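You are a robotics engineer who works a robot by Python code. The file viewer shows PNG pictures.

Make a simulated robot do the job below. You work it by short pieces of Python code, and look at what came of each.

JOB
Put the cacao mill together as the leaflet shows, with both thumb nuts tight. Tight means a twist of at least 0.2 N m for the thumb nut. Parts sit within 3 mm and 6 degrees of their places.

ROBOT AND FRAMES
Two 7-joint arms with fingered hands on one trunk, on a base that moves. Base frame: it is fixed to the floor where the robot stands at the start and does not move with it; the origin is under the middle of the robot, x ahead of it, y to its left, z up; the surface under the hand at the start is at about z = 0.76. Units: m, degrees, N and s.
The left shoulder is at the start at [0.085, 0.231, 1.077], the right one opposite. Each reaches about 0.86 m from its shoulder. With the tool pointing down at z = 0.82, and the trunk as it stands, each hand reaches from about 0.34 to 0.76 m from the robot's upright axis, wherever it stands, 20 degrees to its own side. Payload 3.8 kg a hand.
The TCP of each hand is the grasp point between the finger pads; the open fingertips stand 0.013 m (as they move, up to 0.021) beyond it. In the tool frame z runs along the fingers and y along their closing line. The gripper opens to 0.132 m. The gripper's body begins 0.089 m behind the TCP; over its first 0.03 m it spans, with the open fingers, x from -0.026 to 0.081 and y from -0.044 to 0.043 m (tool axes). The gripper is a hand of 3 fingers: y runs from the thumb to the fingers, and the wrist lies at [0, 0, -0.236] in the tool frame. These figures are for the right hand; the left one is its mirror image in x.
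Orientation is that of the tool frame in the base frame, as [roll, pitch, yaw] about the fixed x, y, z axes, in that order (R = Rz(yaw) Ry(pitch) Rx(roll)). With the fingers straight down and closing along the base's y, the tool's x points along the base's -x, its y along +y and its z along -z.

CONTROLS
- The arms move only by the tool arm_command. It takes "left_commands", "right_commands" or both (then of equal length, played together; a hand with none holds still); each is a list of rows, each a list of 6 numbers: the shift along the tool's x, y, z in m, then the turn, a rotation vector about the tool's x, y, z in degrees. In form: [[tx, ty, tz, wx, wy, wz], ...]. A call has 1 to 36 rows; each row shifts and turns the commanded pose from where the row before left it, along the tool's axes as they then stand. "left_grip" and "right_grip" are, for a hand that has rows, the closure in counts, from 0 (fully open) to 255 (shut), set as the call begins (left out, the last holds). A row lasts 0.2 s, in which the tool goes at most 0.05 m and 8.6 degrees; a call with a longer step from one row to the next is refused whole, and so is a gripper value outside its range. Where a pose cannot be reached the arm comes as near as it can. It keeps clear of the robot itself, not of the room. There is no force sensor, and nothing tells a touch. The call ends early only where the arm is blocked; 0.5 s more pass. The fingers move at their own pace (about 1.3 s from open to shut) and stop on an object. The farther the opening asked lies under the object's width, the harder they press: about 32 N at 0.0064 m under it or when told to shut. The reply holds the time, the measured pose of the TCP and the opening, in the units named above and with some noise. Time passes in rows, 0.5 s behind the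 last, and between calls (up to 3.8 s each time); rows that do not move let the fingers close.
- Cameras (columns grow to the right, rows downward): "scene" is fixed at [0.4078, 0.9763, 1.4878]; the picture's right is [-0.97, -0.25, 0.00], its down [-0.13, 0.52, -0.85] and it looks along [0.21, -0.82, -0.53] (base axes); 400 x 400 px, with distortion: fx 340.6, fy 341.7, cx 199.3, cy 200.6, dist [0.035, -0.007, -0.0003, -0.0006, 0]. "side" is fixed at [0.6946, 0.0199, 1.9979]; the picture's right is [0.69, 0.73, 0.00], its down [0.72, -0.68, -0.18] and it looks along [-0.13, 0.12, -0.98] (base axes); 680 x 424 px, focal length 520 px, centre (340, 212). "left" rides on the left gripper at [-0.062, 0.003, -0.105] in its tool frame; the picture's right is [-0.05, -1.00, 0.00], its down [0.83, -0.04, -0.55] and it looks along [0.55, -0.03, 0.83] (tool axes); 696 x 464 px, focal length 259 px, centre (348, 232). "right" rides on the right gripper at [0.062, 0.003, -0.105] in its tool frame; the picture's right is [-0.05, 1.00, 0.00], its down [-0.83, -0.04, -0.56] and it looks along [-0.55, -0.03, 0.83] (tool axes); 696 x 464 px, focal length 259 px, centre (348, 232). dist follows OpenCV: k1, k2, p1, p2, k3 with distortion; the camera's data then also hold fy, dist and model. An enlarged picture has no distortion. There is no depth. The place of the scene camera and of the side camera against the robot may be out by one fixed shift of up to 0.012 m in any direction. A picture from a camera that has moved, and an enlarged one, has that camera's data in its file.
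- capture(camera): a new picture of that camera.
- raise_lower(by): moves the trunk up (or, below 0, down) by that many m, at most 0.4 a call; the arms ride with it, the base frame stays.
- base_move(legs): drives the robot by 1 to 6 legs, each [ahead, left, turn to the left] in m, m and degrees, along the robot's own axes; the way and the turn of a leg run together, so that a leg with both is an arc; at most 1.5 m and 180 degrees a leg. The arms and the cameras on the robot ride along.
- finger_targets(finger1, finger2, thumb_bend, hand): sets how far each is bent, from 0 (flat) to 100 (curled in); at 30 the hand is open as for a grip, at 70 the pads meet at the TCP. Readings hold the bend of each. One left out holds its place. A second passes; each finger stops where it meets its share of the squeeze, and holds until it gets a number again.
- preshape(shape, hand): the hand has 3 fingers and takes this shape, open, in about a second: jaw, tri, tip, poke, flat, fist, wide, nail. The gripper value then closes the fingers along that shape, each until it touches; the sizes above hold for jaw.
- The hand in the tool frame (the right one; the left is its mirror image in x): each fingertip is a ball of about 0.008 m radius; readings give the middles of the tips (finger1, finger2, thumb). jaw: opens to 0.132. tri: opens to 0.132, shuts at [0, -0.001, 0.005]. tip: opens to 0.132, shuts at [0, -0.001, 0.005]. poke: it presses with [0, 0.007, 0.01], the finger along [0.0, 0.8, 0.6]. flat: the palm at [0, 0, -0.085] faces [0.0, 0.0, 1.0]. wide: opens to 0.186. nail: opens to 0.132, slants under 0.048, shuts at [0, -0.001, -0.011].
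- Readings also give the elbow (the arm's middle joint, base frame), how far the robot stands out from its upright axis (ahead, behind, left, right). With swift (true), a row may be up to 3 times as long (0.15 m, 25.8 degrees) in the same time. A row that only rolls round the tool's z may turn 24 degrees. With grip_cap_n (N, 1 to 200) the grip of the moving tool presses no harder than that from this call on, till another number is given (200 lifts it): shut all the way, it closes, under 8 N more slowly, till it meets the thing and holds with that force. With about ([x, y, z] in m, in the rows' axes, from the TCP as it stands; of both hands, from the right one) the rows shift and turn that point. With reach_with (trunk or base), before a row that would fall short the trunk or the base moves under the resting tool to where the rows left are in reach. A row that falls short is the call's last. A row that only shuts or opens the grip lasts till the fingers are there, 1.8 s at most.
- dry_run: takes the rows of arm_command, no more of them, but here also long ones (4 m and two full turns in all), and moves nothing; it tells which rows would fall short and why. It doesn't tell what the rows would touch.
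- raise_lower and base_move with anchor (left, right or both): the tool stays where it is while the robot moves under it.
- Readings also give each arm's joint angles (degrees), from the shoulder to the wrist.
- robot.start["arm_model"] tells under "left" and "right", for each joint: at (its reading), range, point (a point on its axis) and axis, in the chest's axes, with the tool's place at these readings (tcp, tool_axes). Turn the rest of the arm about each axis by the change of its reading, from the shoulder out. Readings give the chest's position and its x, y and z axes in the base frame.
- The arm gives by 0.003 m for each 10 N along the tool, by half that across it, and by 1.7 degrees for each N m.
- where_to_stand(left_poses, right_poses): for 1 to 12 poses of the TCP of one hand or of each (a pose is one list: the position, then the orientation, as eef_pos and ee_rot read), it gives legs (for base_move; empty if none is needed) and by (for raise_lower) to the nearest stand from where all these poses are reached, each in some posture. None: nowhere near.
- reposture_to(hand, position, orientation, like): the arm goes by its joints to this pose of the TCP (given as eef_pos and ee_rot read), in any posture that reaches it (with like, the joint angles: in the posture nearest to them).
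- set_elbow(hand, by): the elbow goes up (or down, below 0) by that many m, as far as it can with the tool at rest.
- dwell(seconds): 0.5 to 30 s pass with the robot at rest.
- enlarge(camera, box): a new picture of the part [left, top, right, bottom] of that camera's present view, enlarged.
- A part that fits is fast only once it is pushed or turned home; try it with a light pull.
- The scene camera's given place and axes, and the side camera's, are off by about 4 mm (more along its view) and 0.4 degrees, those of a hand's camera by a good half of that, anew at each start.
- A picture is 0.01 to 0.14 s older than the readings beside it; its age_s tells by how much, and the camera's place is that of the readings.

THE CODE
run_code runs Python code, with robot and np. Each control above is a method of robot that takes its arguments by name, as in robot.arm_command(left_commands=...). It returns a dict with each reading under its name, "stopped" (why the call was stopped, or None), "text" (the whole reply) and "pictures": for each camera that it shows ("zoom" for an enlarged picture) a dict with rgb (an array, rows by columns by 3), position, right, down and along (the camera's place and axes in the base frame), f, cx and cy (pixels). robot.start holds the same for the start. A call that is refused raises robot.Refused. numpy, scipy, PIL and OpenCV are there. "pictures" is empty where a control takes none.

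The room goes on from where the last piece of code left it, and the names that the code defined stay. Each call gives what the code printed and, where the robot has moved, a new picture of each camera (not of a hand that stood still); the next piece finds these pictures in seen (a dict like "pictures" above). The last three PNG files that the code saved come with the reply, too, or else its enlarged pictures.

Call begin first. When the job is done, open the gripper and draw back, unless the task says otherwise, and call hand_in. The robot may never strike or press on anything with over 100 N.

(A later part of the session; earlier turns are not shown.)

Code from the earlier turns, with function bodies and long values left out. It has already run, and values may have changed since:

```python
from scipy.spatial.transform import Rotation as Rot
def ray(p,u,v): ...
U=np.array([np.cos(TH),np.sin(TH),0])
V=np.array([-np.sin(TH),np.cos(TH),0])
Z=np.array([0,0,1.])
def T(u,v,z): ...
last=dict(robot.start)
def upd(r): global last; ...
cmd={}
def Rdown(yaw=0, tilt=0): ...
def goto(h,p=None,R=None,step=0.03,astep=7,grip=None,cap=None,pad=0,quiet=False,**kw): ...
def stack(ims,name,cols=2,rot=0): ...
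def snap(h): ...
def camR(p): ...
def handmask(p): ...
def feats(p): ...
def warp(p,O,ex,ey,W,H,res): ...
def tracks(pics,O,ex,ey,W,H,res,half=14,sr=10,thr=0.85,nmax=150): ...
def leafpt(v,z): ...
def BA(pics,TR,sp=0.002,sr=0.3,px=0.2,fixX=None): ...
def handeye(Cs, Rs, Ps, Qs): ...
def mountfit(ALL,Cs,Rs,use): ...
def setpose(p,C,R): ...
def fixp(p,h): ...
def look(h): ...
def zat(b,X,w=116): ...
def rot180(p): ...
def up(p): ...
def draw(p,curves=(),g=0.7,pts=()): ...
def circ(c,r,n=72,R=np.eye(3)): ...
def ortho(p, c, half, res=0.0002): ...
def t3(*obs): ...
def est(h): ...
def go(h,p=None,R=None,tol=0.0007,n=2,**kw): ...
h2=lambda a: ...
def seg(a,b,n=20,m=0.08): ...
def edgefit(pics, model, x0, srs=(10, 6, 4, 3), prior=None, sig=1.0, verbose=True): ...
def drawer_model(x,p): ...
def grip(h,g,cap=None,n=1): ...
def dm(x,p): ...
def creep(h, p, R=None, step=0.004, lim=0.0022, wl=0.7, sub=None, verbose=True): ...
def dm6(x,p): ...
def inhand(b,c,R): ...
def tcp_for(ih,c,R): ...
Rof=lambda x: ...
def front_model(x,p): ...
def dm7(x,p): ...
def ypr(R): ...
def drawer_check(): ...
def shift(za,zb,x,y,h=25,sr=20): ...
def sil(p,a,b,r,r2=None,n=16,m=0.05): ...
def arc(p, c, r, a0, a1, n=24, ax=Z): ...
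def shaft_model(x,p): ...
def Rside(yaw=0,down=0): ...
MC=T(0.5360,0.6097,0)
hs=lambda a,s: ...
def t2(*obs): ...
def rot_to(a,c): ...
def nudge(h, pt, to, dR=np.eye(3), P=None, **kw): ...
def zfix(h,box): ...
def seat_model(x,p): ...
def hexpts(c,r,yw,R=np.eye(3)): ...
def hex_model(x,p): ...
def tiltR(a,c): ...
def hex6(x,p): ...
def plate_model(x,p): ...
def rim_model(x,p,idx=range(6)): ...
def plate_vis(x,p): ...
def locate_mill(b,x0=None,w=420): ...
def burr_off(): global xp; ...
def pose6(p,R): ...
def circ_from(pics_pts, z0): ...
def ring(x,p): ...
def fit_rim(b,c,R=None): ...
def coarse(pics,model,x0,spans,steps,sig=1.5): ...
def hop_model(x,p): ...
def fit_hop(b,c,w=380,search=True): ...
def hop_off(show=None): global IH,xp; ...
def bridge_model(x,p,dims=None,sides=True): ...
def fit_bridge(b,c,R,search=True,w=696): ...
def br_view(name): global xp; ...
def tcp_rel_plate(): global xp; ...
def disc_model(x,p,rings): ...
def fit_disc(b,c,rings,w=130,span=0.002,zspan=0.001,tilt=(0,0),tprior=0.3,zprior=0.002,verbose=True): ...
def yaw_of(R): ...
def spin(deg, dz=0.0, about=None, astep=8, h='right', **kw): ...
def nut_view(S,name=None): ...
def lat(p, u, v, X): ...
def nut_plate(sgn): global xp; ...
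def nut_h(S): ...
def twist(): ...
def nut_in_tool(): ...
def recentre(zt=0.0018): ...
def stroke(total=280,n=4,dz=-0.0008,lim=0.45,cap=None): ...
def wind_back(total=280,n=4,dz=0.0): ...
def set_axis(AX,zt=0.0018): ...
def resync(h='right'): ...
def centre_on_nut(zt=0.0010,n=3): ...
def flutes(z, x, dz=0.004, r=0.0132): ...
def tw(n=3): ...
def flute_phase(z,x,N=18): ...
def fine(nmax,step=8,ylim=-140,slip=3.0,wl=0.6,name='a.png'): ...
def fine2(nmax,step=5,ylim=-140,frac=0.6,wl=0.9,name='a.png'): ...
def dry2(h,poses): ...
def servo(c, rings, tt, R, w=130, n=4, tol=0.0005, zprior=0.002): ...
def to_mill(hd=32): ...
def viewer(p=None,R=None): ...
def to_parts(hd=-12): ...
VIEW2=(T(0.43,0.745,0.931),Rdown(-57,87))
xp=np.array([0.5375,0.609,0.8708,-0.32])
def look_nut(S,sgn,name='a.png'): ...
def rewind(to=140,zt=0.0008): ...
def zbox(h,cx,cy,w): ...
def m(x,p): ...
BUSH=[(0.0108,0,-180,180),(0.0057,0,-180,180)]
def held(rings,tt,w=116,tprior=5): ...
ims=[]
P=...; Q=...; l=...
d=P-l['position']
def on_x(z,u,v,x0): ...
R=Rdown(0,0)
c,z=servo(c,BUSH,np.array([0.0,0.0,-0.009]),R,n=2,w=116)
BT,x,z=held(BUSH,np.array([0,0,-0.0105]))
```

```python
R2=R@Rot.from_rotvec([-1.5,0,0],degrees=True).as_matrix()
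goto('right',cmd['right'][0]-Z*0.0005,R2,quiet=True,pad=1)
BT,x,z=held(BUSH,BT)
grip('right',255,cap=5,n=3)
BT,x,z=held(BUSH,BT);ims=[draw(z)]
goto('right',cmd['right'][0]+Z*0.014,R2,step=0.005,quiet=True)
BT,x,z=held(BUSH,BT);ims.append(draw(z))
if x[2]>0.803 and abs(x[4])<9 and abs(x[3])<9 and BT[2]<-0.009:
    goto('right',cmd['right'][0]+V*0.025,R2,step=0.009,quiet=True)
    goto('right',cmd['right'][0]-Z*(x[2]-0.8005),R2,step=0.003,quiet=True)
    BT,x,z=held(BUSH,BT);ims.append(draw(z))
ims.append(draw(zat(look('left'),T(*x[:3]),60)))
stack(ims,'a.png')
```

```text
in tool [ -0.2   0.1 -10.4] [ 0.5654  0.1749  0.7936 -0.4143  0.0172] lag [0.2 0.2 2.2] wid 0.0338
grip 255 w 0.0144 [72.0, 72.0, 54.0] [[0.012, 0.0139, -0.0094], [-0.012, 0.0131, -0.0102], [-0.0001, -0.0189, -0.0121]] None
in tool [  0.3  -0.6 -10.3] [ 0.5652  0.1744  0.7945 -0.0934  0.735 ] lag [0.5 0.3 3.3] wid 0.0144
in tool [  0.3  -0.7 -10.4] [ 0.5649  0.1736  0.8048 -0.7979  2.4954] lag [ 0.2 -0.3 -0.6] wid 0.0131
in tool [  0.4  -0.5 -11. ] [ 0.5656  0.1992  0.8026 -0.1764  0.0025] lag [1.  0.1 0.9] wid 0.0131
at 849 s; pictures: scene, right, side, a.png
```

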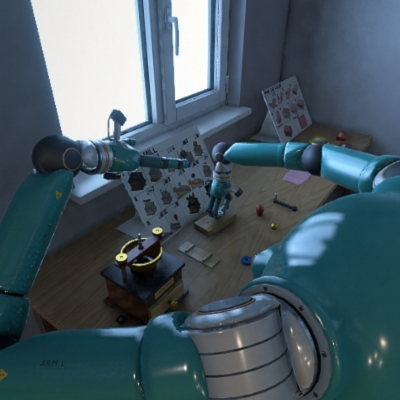

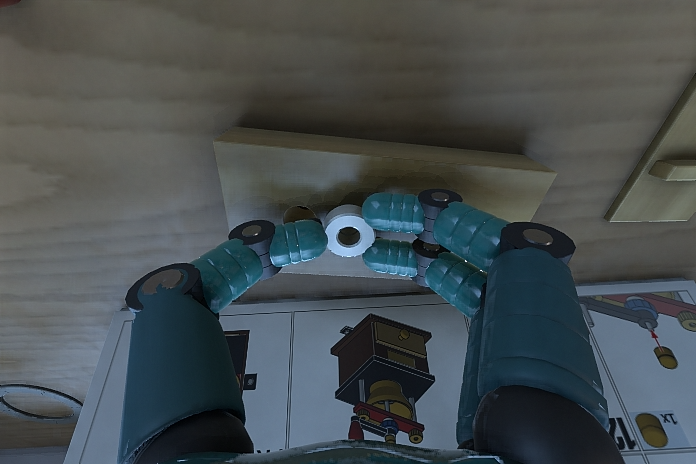

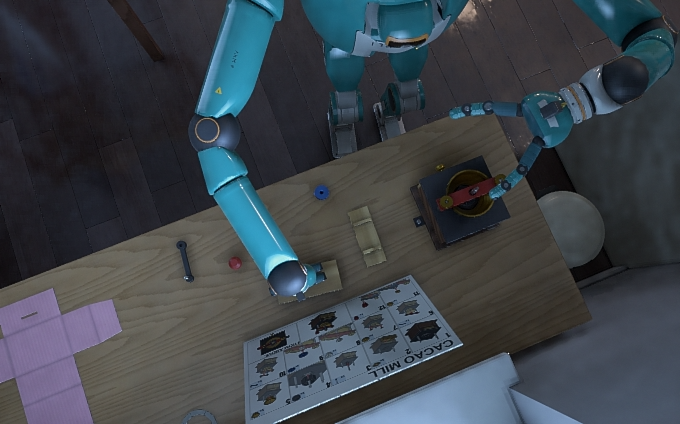

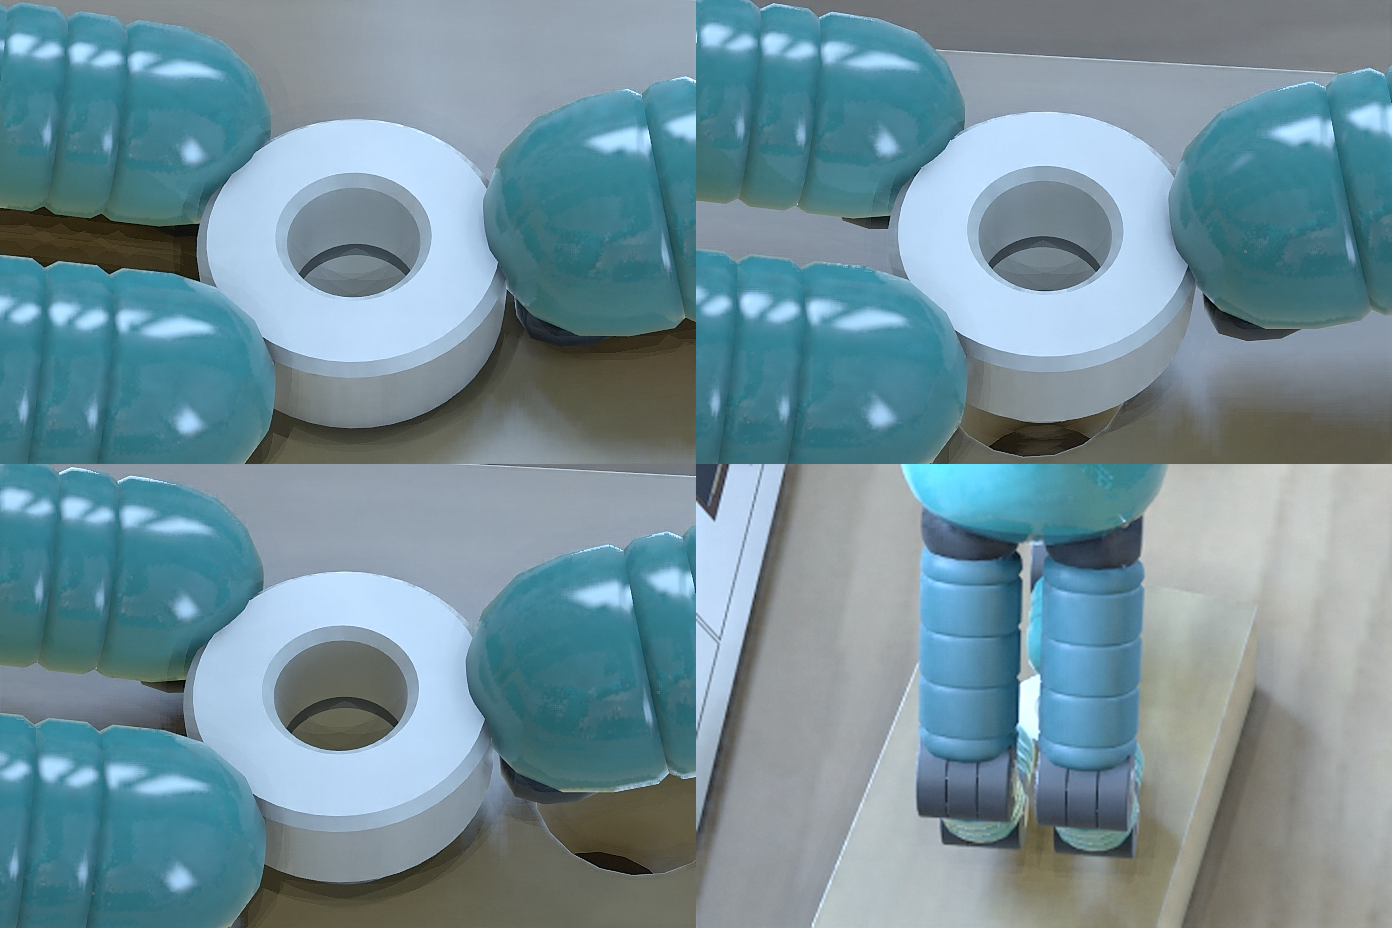

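```python
grip('right',190,cap=8,n=2)
resync();goto('right',cmd['right'][0]+Z*0.05,R,step=0.012)
upd(robot.preshape(shape='jaw',hand='right'));grip('right',190,cap=8,n=2)
c=T(0.5656,0.1992,0.8026)
c,z=servo(c,BUSH,np.array([0.0,0.0012,0.025]),R,n=2,w=116)
c,z=servo(c,BUSH,np.array([0.0,0.0012,0.006]),R,n=2,w=116)
c,z=servo(c,BUSH,np.array([0.0,0.0012,0.0015]),R,n=3,w=116)
stack([draw(up(zat(look('right'),c,170)))],'a.png',cols=1)
```

```text
grip 190 w 0.0323 [64.0, 64.0, 46.0] [[0.0122, 0.0255, -0.0098], [-0.0121, 0.0246, -0.0101], [-0.0003, -0.0258, -0.0126]] None
right T=[0.5646 0.2003 0.8398] err_mm=[-0.8  0.7 -0.1] werr=[ 0.2 -0.2  0. ] w=0.0323 j=[79.5, 53.7, -60.5, 62.9, 81.2, -85.4, -76.7]
grip 190 w 0.033 [60.0, 60.0, 60.0] [[0.0121, 0.0245, 0.0047], [-0.0116, 0.0238, 0.0043], [0.0, -0.0265, 0.003]] None
in tool [-0.08 -0.34 38.26] [ 0.5654  0.1998  0.8011 -0.1488 -0.0189]
in tool [ 0.31  0.3  26.  ] [ 0.5641  0.1993  0.8018 -0.0216 -0.0005]
in tool [ 0.29  0.31 26.04] [ 0.5642  0.1993  0.8017 -0.073   0.0195]
in tool [-0.13  2.16  5.22] [ 0.5645  0.1986  0.8005 -0.208   0.0058]
in tool [-0.14  2.16  5.24] [ 0.5645  0.1986  0.8005 -0.2482 -0.0211]
in tool [0.21 0.44 1.94] [ 0.5652  0.1994  0.8012 -0.2176  0.0133]
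in tool [-0.19  0.76  1.53] [ 0.5652  0.1994  0.8014 -0.1484  0.0201]
at 858 s; pictures: scene, right, side, a.png
```

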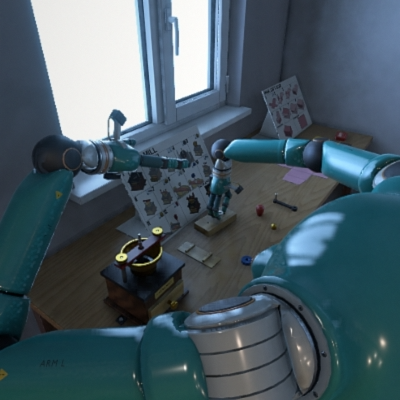

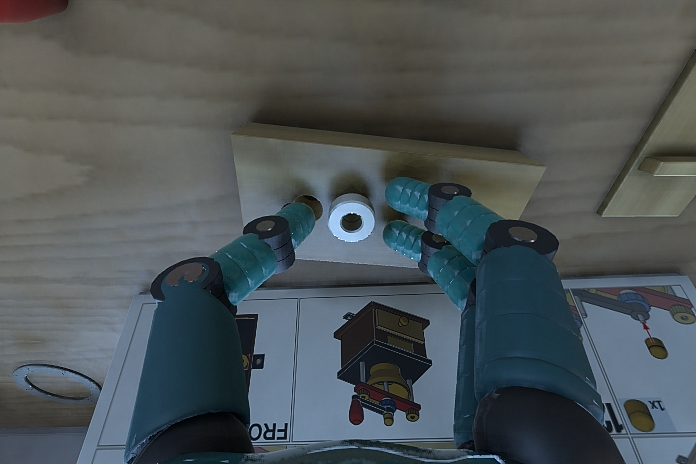

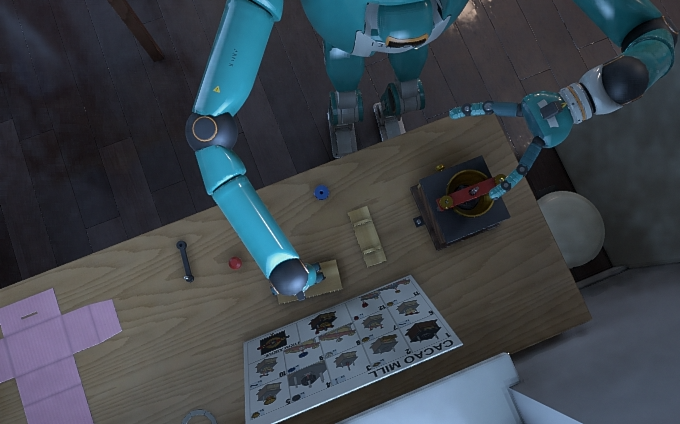

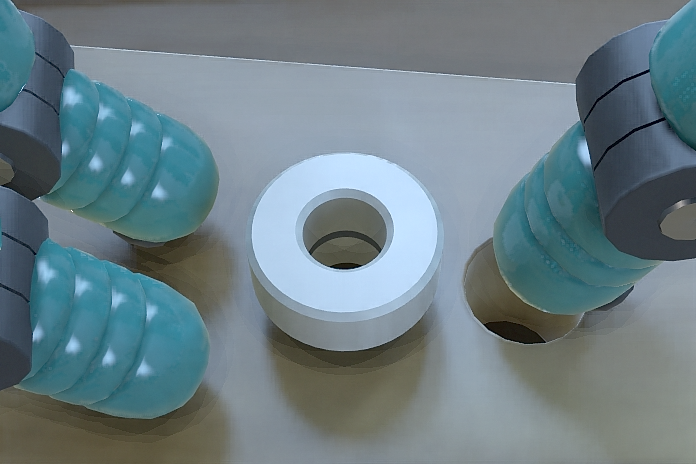

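```python
goto('right',cmd['right'][0]-Z*0.0006,R,quiet=True,pad=1)
grip('right',255,cap=8,n=3)
BT,x,z=held(BUSH,np.array([0,0.001,0.001]))
goto('right',cmd['right'][0]+Z*0.006,R,step=0.004,quiet=True)
BT,x,z=held(BUSH,BT);upd(robot.dwell(seconds=8));BT,x,z=held(BUSH,BT)
stack([draw(z)],'a.png',cols=1)
```

```text
grip 255 w 0.0152 [65.0, 65.0, 66.0] [[0.0116, 0.0156, 0.005], [-0.0115, 0.0156, 0.0053], [0.0006, -0.0141, 0.0039]] None
in tool [-0.8  3.4  1. ] [ 0.5653  0.2014  0.8008 -2.3703 -0.7511] lag [-0.6  0.5 -0.1] wid 0.0152
in tool [ 0.1  3.4 -0.2] [ 0.5642  0.2003  0.8079 -1.0888 -2.3407] lag [-0.9 -0.6 -0.1] wid 0.0152
in tool [-0.1  2.3  0. ] [0.5643 0.1991 0.8074 0.2397 0.5952] lag [-1.  -0.7 -0.4] wid 0.0144
at 869 s; pictures: scene, right, side, a.png
```

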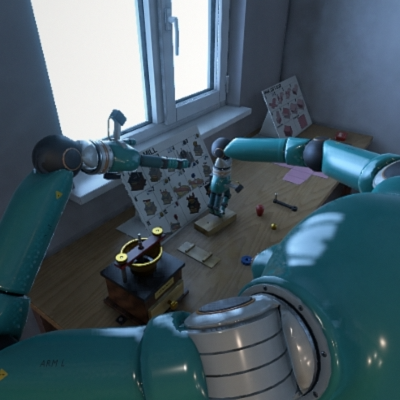

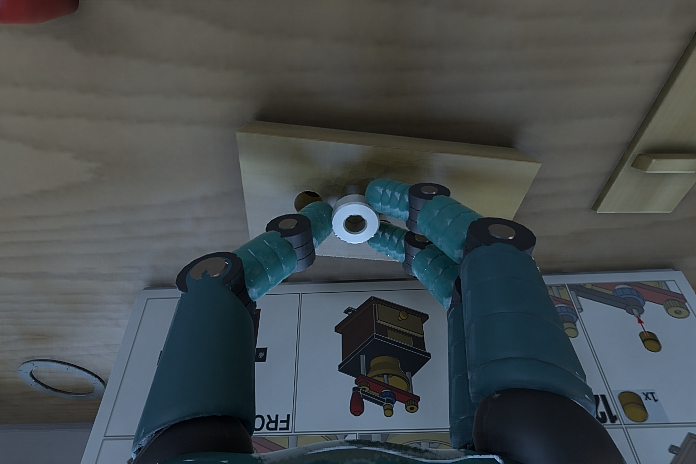

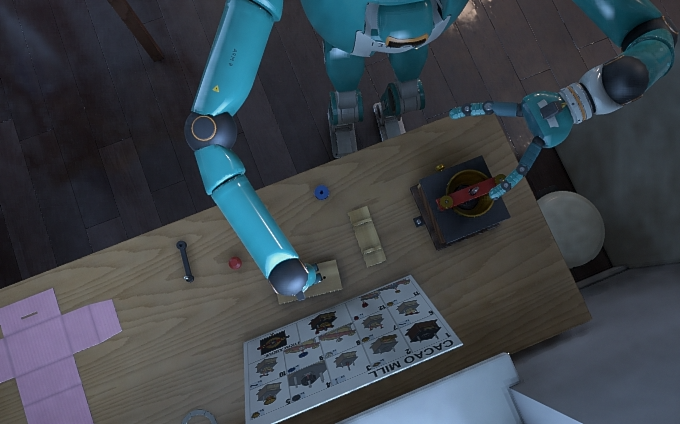

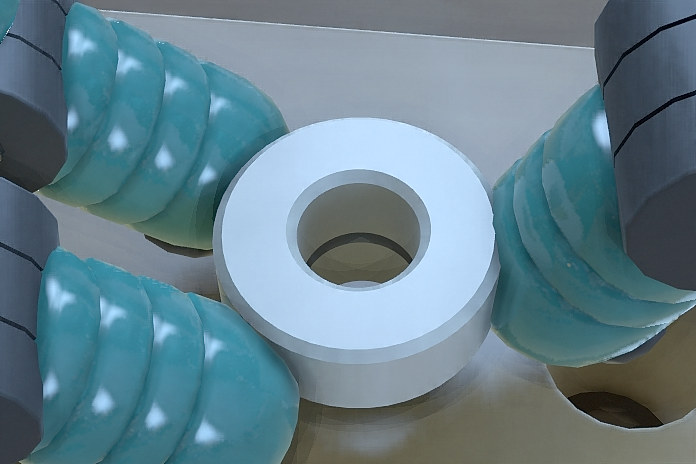

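```python
upd(robot.dwell(seconds=6));BT2,x,z=held(BUSH,BT)
if np.linalg.norm(BT2-BT)<0.0007 and abs(x[3])<2.5 and abs(x[4])<2.5:
    goto('right',cmd['right'][0]+Z*0.06,R,step=0.015,quiet=True)
    goto('right',T(0.46,0.22,0.98),Rdown(0,0),quiet=True);goto('right',T(0.36,0.27,1.13),Rdown(-10,0))
    BT,x,z=held(BUSH,BT)
    to_mill();viewer(*VIEW2)
    BT,x,z=held(BUSH,BT)
stack([draw(z)],'a.png',cols=1)
```

```text
in tool [-0.2  2.7  0.2] [ 0.5644  0.1995  0.8073 -0.3746  0.3472] lag [-1.  -0.7 -0.4] wid 0.0144
right T=[0.3599 0.2712 1.1303] err_mm=[-0.1  1.2  0.3] werr=[-0.2  0.2 -0.2] w=0.0144 j=[100.7, 85.9, -49.6, 113.2, 115.3, -110.4, -33.6]
in tool [-0.2  2.8  0. ] [ 0.3603  0.2735  1.1304  0.1609 -0.1915] lag [-0.4  0.8  0.4] wid 0.0144
None (np.float64(0.039414124816765664), np.float64(0.6270290398099025), 32.6)
right T=[0.5174 0.5938 1.0515] err_mm=[0. 0. 0.] werr=[0. 0. 0.] w=0.0154 j=[105.8, 89.7, -37.4, 118.1, 118.8, -115.3, -27.8] left T=[0.4161 0.9071 1.0991] err_mm=[0. 0. 0.] werr=[0. 0. 0.] w=0.132 j=[76.0, 59.5, -10.4, 122.2, -79.4, 61.2, -95.1]
left at [0.4306 0.7454 0.9283] e=[ 0.6  0.4 -2.7] w=[ 0.22 -0.2   0.11] wid=0.132 j=[53.5, 32.2, -30.8, 121.8, -92.7, 41.3, -125.5]
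in tool [-0.2  3.6 -0.4] [ 0.5157  0.5972  1.0504 -0.7178 -2.1785] lag [ 0.1  0.2 -1.5] wid 0.0154
at 887 s; pictures: scene, right, left, side, a.png
```

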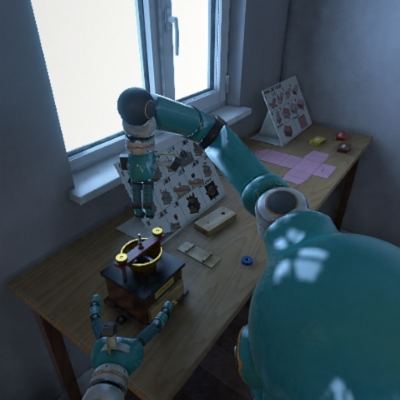

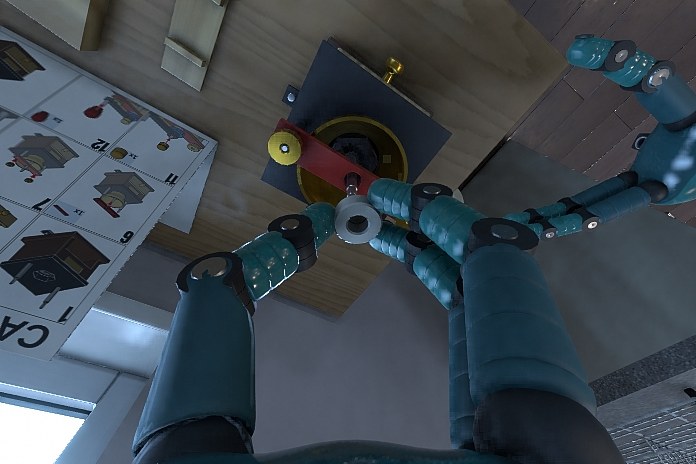

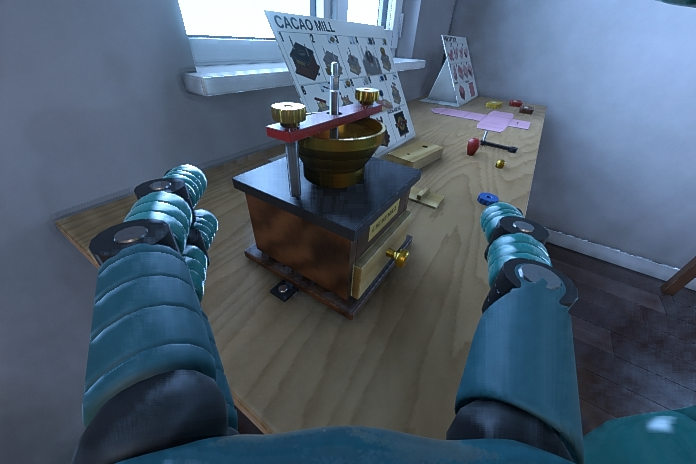

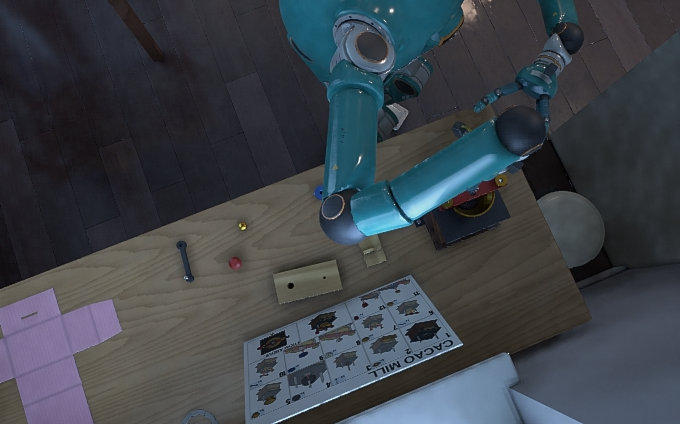

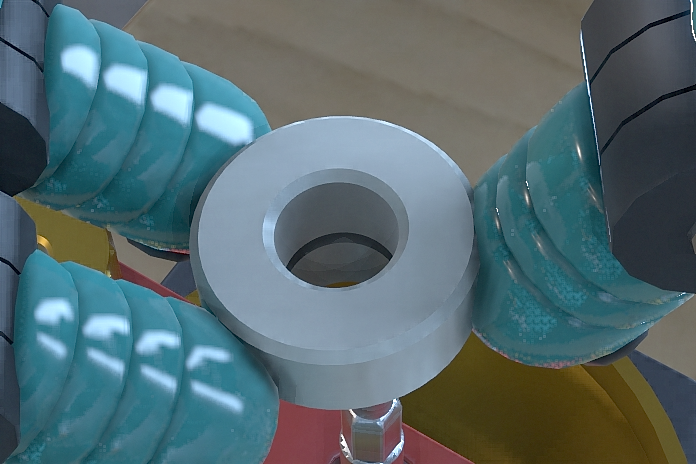

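```python
R=Rdown(90,0);SC=T(0.5375,0.6093,0)
goto('right',SC+Z*1.03-R@BT,R,quiet=True)
go('right',SC+Z*0.999-R@BT,R,step=0.012,n=1)
def plate_now():
    global xp
    b=look('right');zw=up(zat(b,MC+Z*0.90,600));x=edgefit([zw],plate_model,np.array([0.5375,0.6092,0.8707,-0.38]),srs=(8,5,3,2.5),prior=[.003,.003,.001,.3],verbose=False)
    return x
def both(rings,tt,name='a.png',dz=0.015,wl=90,wr=130):
    t,x,z=held(rings,tt);c=T(*x[:3]);pl=plate_now();print('part-centre by plate',np.round((x[:3]-pl[:3])*1e3,1))
    b=look('right');zs=up(zat(b,c-Z*dz,wr));zl=zat(look('left'),T(0.5375,0.6093,x[2]-dz),wl)
    ims=[draw(zs,[seg(c,c-Z*0.06)]),draw(zl)]
    if name: stack(ims,name)
    return t,x,zs,zl,ims
BT,x,zs,zl,_=both(BUSH,BT)
```

```text
right at [0.54   0.6086 0.9985] e=[-1.1 -0.5 -0.1] w=[0.24 0.22 0.02] wid=0.0157 j=[104.1, 91.0, -46.3, 118.8, 112.6, -106.1, -88.9]
in tool [-0.2  2.9 -0.5] [ 0.5372  0.6088  0.999  -0.1035  0.4018] lag [-1.1 -0.5 -0.1] wid 0.0157
part-centre by plate [ -0.5   0.9 128.1]
at 890 s; pictures: scene, right, side, a.png
```

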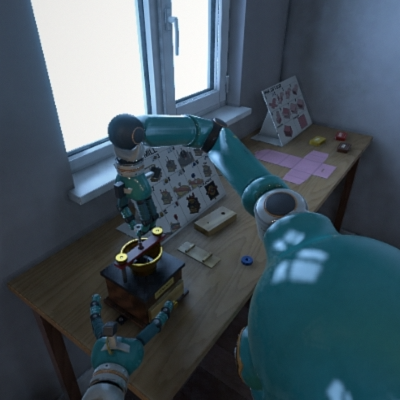

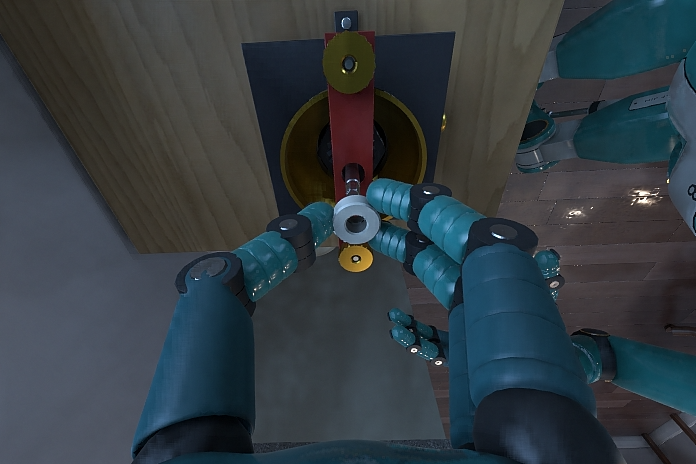

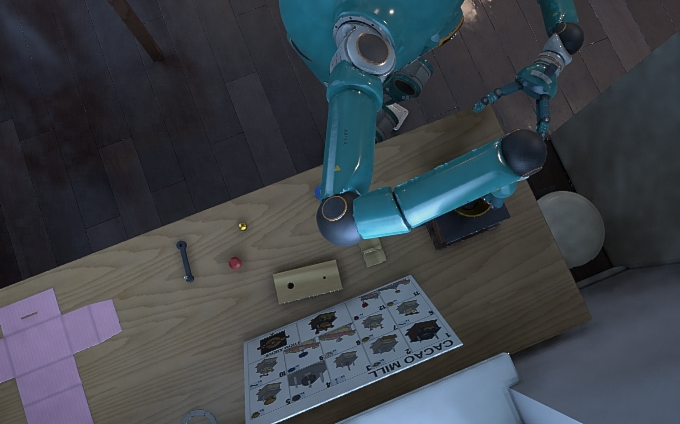

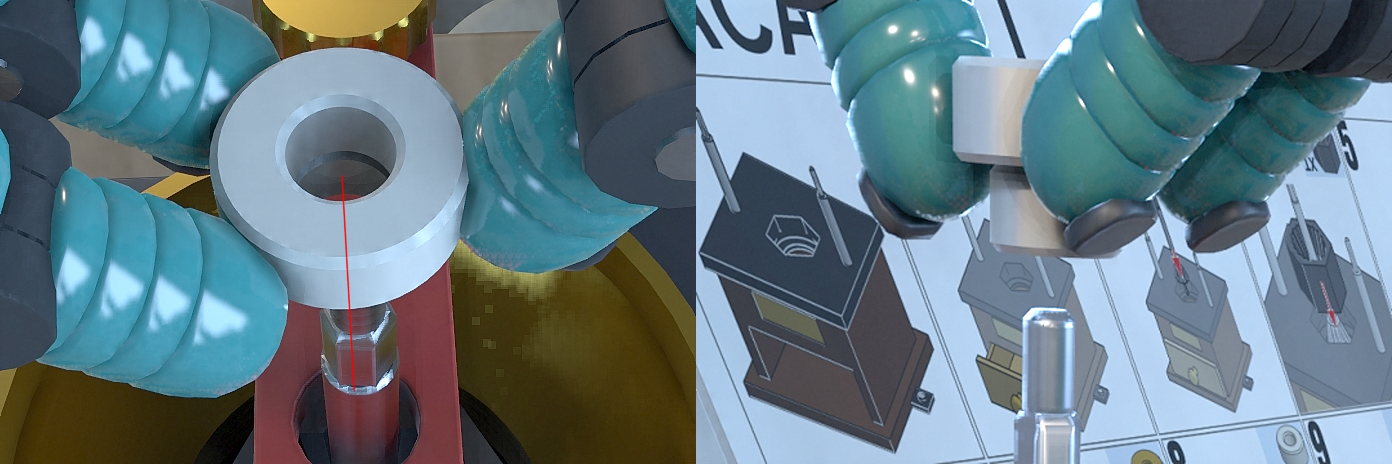

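```python
goto('right',cmd['right'][0]+U*0.0008-V*0.0003,R,quiet=True)
ims=[]
for dz in (0.009,0.008,0.008,0.006,0.005,0.005):
    goto('right',cmd['right'][0]-Z*dz,R,step=0.003,quiet=True,pad=1)
    t,x,zs,zl,im=both(BUSH,BT,None);ims=ims[-2:]+im
    if t[2]<BT[2]-0.0012 or abs(x[3])>4 or abs(x[4])>4: print('shifted');break
stack(ims,'a.png')
```

```text
in tool [-0.2  2.9 -0.5] [ 0.5391  0.6097  0.9897 -0.2392  0.241 ] lag [ 0.   0.7 -0.4] wid 0.0157
part-centre by plate [  1.2   0.8 119.7]
in tool [-0.2  2.9 -0.5] [ 0.5396  0.6084  0.9824 -0.3976  0.3396] lag [ 0.5 -0.6  0.2] wid 0.0157
part-centre by plate [  1.3  -0.1 111. ]
in tool [-0.2  2.9 -0.5] [ 0.5384  0.6092  0.9726 -0.26    0.3374] lag [-0.6  0.2 -1.5] wid 0.0157
part-centre by plate [  0.6  -0.2 102.5]
in tool [-0.2  2.9 -0.5] [ 0.5384  0.6079  0.9658 -0.4299  0.7352] lag [-0.7 -1.  -2.3] wid 0.0157
part-centre by plate [ 0.7 -0.  95.9]
in tool [-0.2  2.9 -0.5] [ 0.5391  0.6095  0.9621 -0.3885  0.2661] lag [ 0.1  0.6 -1. ] wid 0.0157
part-centre by plate [ 1.1  0.9 91.7]
in tool [-0.2  2.9 -0.4] [ 0.5389  0.6088  0.9582 -0.299   1.3265] lag [-0.1 -0.2  0.2] wid 0.0157
part-centre by plate [ 1.  -0.1 87.8]
at 897 s; pictures: scene, right, side, a.png
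```

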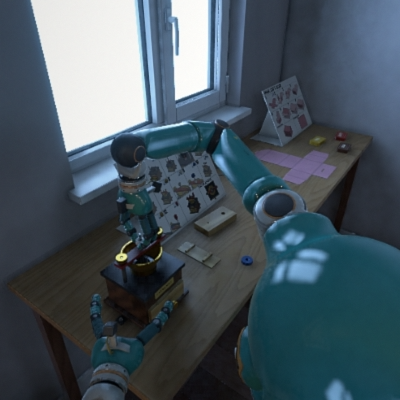

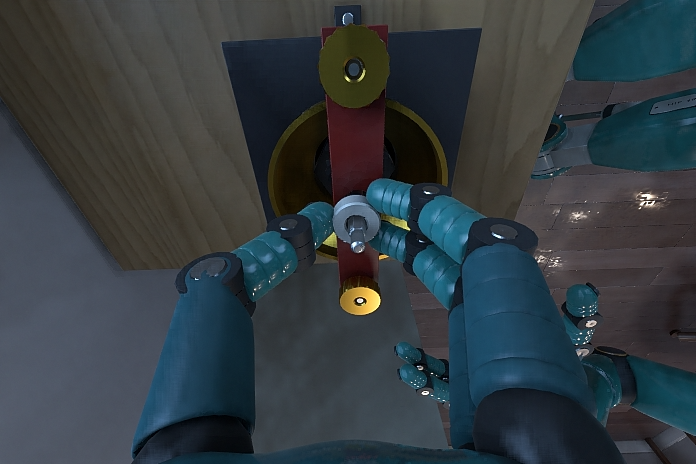

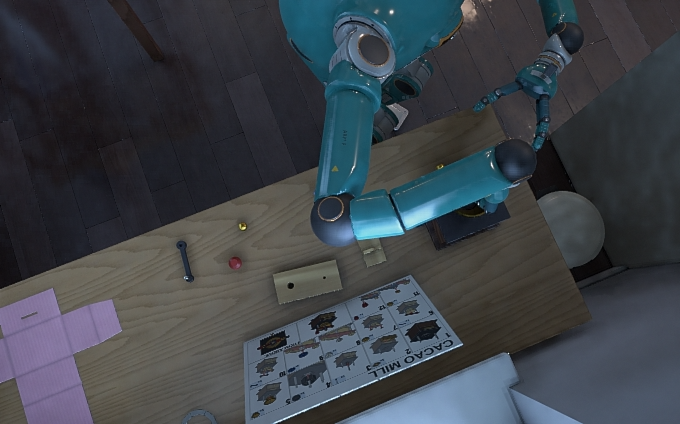

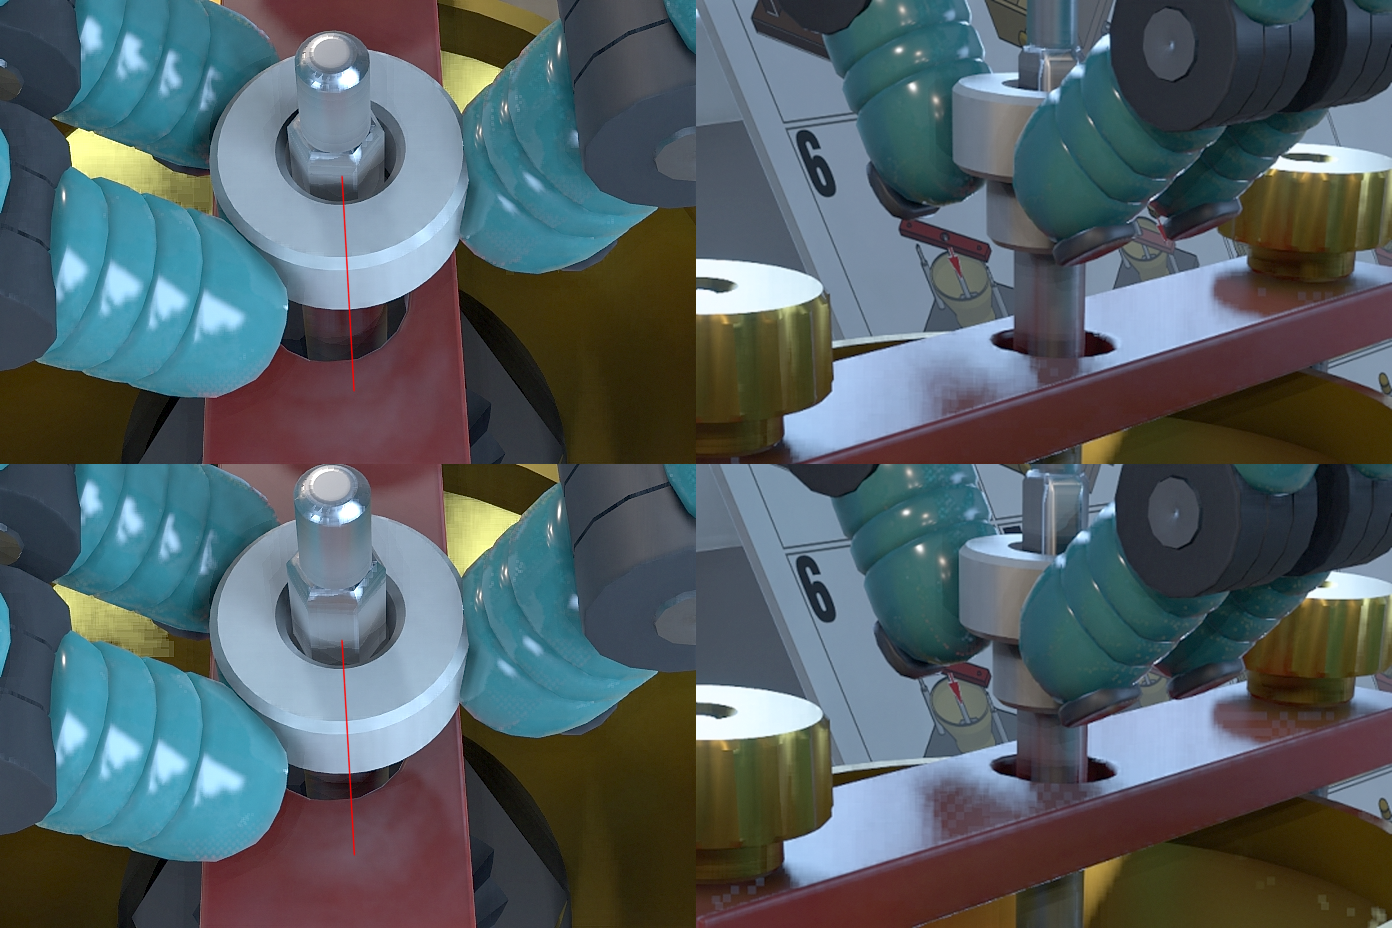

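```python
goto('right',cmd['right'][0]-U*0.0008-Z*0.003,R,quiet=True,pad=1)
ims=[]
for dz in (0.002,0.0015,0.0015):
    goto('right',cmd['right'][0]-Z*dz,R,step=0.003,quiet=True,pad=1)
    t,x,zs,zl,im=both(BUSH,BT,None);ims=ims[-2:]+im
    if t[2]<BT[2]-0.0012 or abs(x[3])>4 or abs(x[4])>4: print('shifted');break
stack(ims,'a.png')
```

```text
in tool [-0.2  2.9 -0.4] [ 0.5375  0.6088  0.9531 -0.4919  1.2353] lag [-0.8 -0.3  0.1] wid 0.0157
part-centre by plate [-0.4  0.3 82.7]
in tool [-0.2  2.9 -0.5] [0.5374 0.6095 0.9529 0.0328 1.1592] lag [-0.8  0.6  1.3] wid 0.0157
part-centre by plate [-0.2  0.2 81.7]
in tool [-0.2  2.9 -0.5] [ 0.5383  0.609   0.9504 -0.3016  0.483 ] lag [0.  0.  0.3] wid 0.0157
part-centre by plate [ 0.3  0.6 80.3]
at 899 s; pictures: scene, right, side, a.png
```

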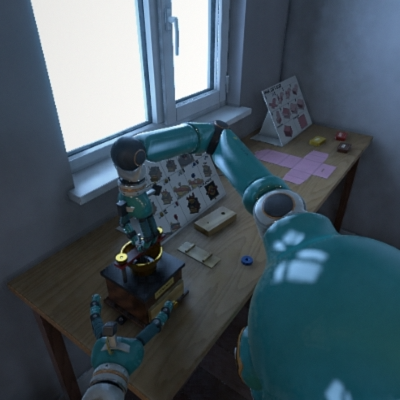

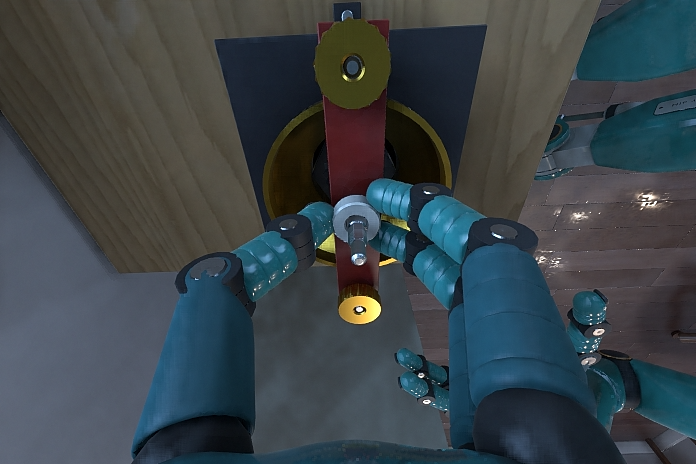

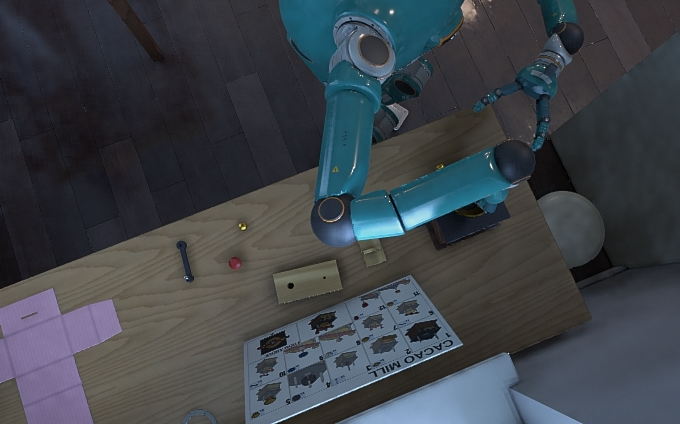

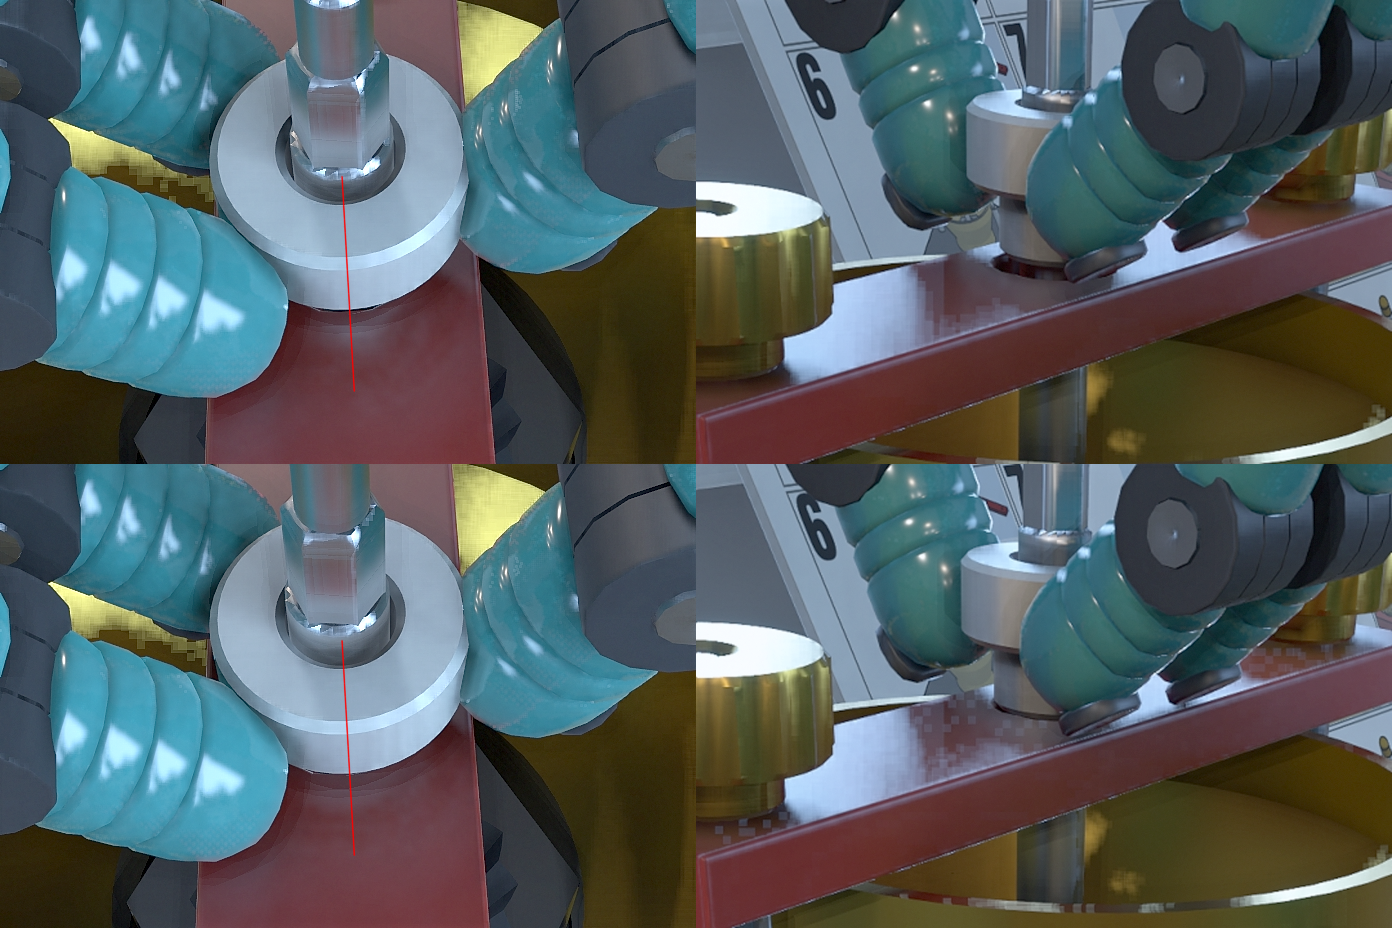

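```python
goto('right',cmd['right'][0]-Z*0.001,R,quiet=True,pad=1)
t,x,zs,zl,im=both(BUSH,BT,None)
grip('right',195,n=3)
b=look('right');x,z=fit_disc(b,T(0.5377,0.609,0.9445),BUSH,w=130,tprior=5,zspan=0.006,zprior=0.005);print(x-np.r_[plate_now()[:3],0,0])
stack(im+[draw(z),draw(zat(look('left'),T(0.5375,0.6093,0.94),90))],'a.png')
```

```text
in tool [-0.2  2.9 -0.5] [ 0.5377  0.6091  0.95   -0.2741  1.109 ] lag [-0.5  0.1  0.9] wid 0.0157
part-centre by plate [ 0.3  0.6 79.4]
grip 195 w 0.0304 [60.0, 60.0, 61.0] [[0.0129, 0.0242, 0.0054], [-0.0114, 0.024, 0.0063], [0.0003, -0.0246, 0.0046]] None
fit [ 0.5377  0.6093  0.9434 -0.2262  0.6187] med px 0.1 inl 0.93
[ 0.0002  0.0007  0.0728 -0.2262  0.6187]
at 901 s; pictures: scene, right, side, a.png
```

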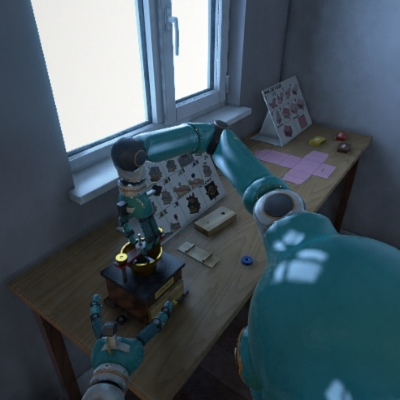

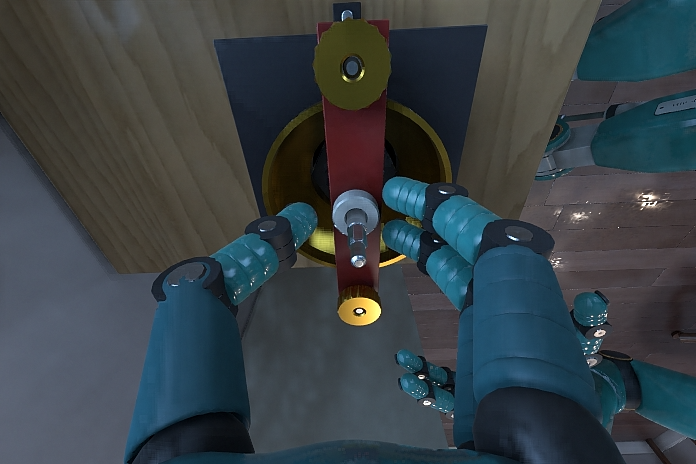

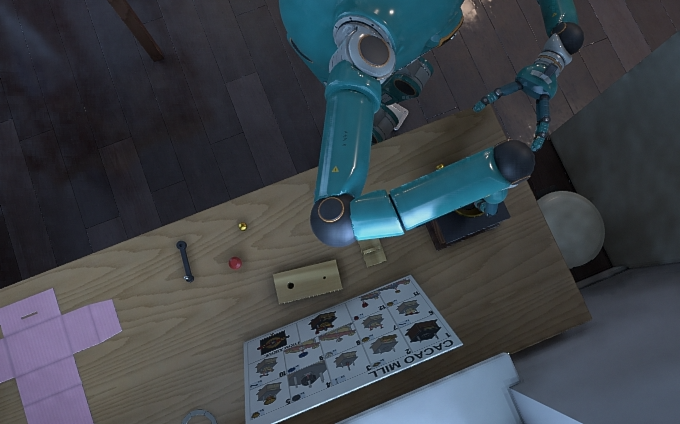

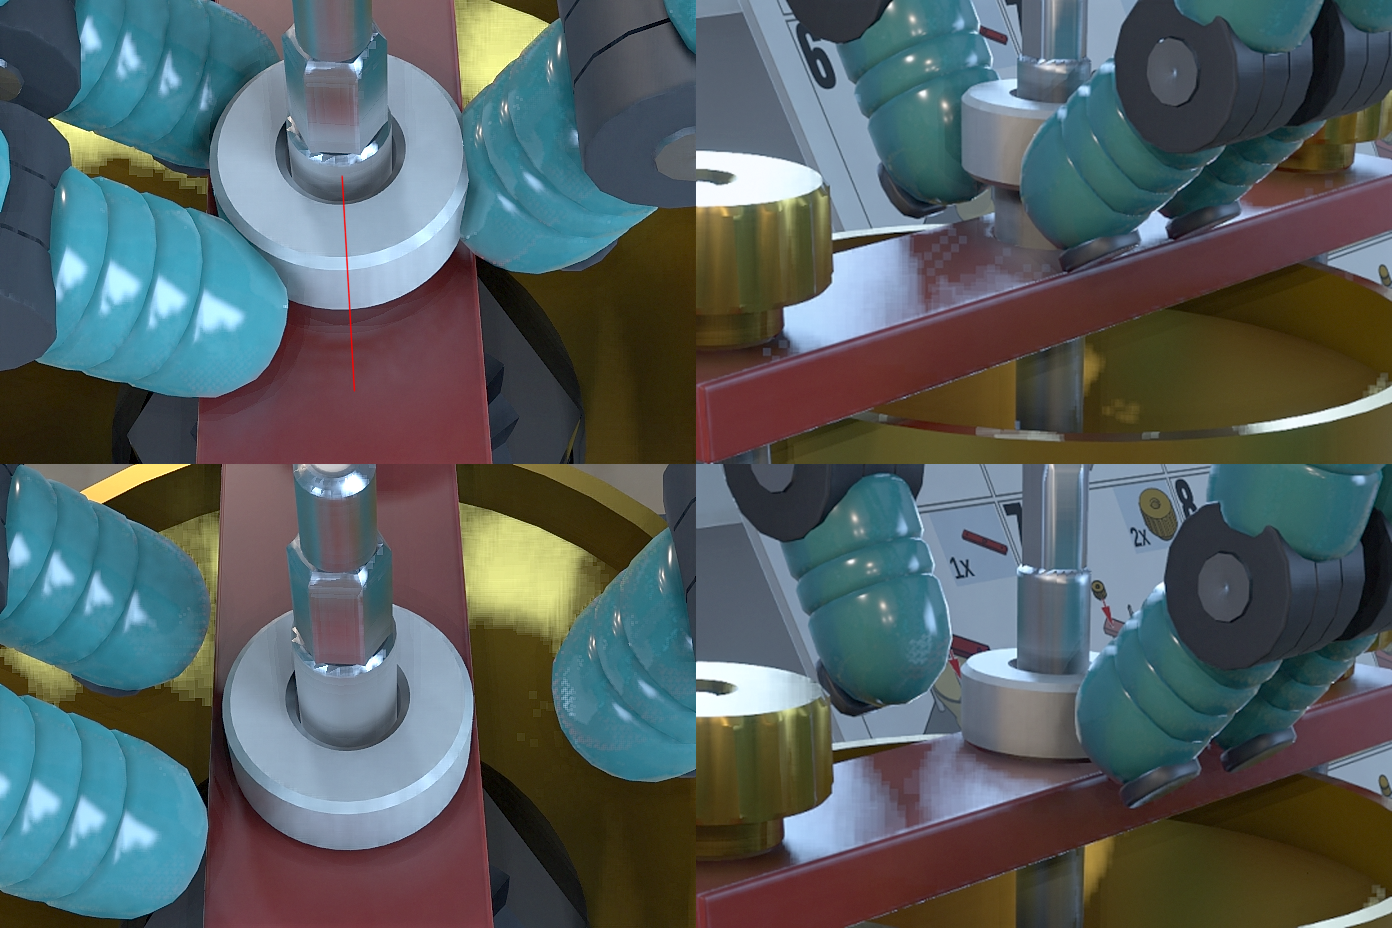

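```python
resync();goto('right',cmd['right'][0]+Z*0.075,R,step=0.015,quiet=True)
l=look('left');ims=[draw(zat(l,T(0.5375,0.6093,0.952),116)),draw(zat(l,T(0.5375,0.6093,0.939),50))]
stack(ims,'b.png')
goto('right',T(0.51,0.58,1.04),Rdown(30,0),grip=160,quiet=True)
to_parts(-12)
R=Rdown(0,0)
print(dry2('right',[(T(0.376,0.327,0.95),R),(T(0.376,0.327,0.772),R)])[:300])
```

```text
left T=[0.4223 0.9016 1.1794] err_mm=[0. 0. 0.] werr=[0. 0. 0.] w=0.132 j=[68.7, 53.9, -16.2, 114.4, -77.8, 60.7, -102.3] right T=[0.5109 0.5791 1.1176] err_mm=[0. 0. 0.] werr=[0. 0. 0.] w=0.0485 j=[87.2, 84.3, -32.6, 116.6, 113.6, -115.2, -26.6]
None (np.float64(0.03983141729755626), np.float64(0.6262253813093717), -13.0)
every row is in reach
right fingertips at the last pose, as now bent (base frame): [[0.469, 0.205, 0.766], [0.492, 0.197, 0.766], [0.456, 0.139, 0.768]]
at 911 s; pictures: scene, right, left, side, b.png
```

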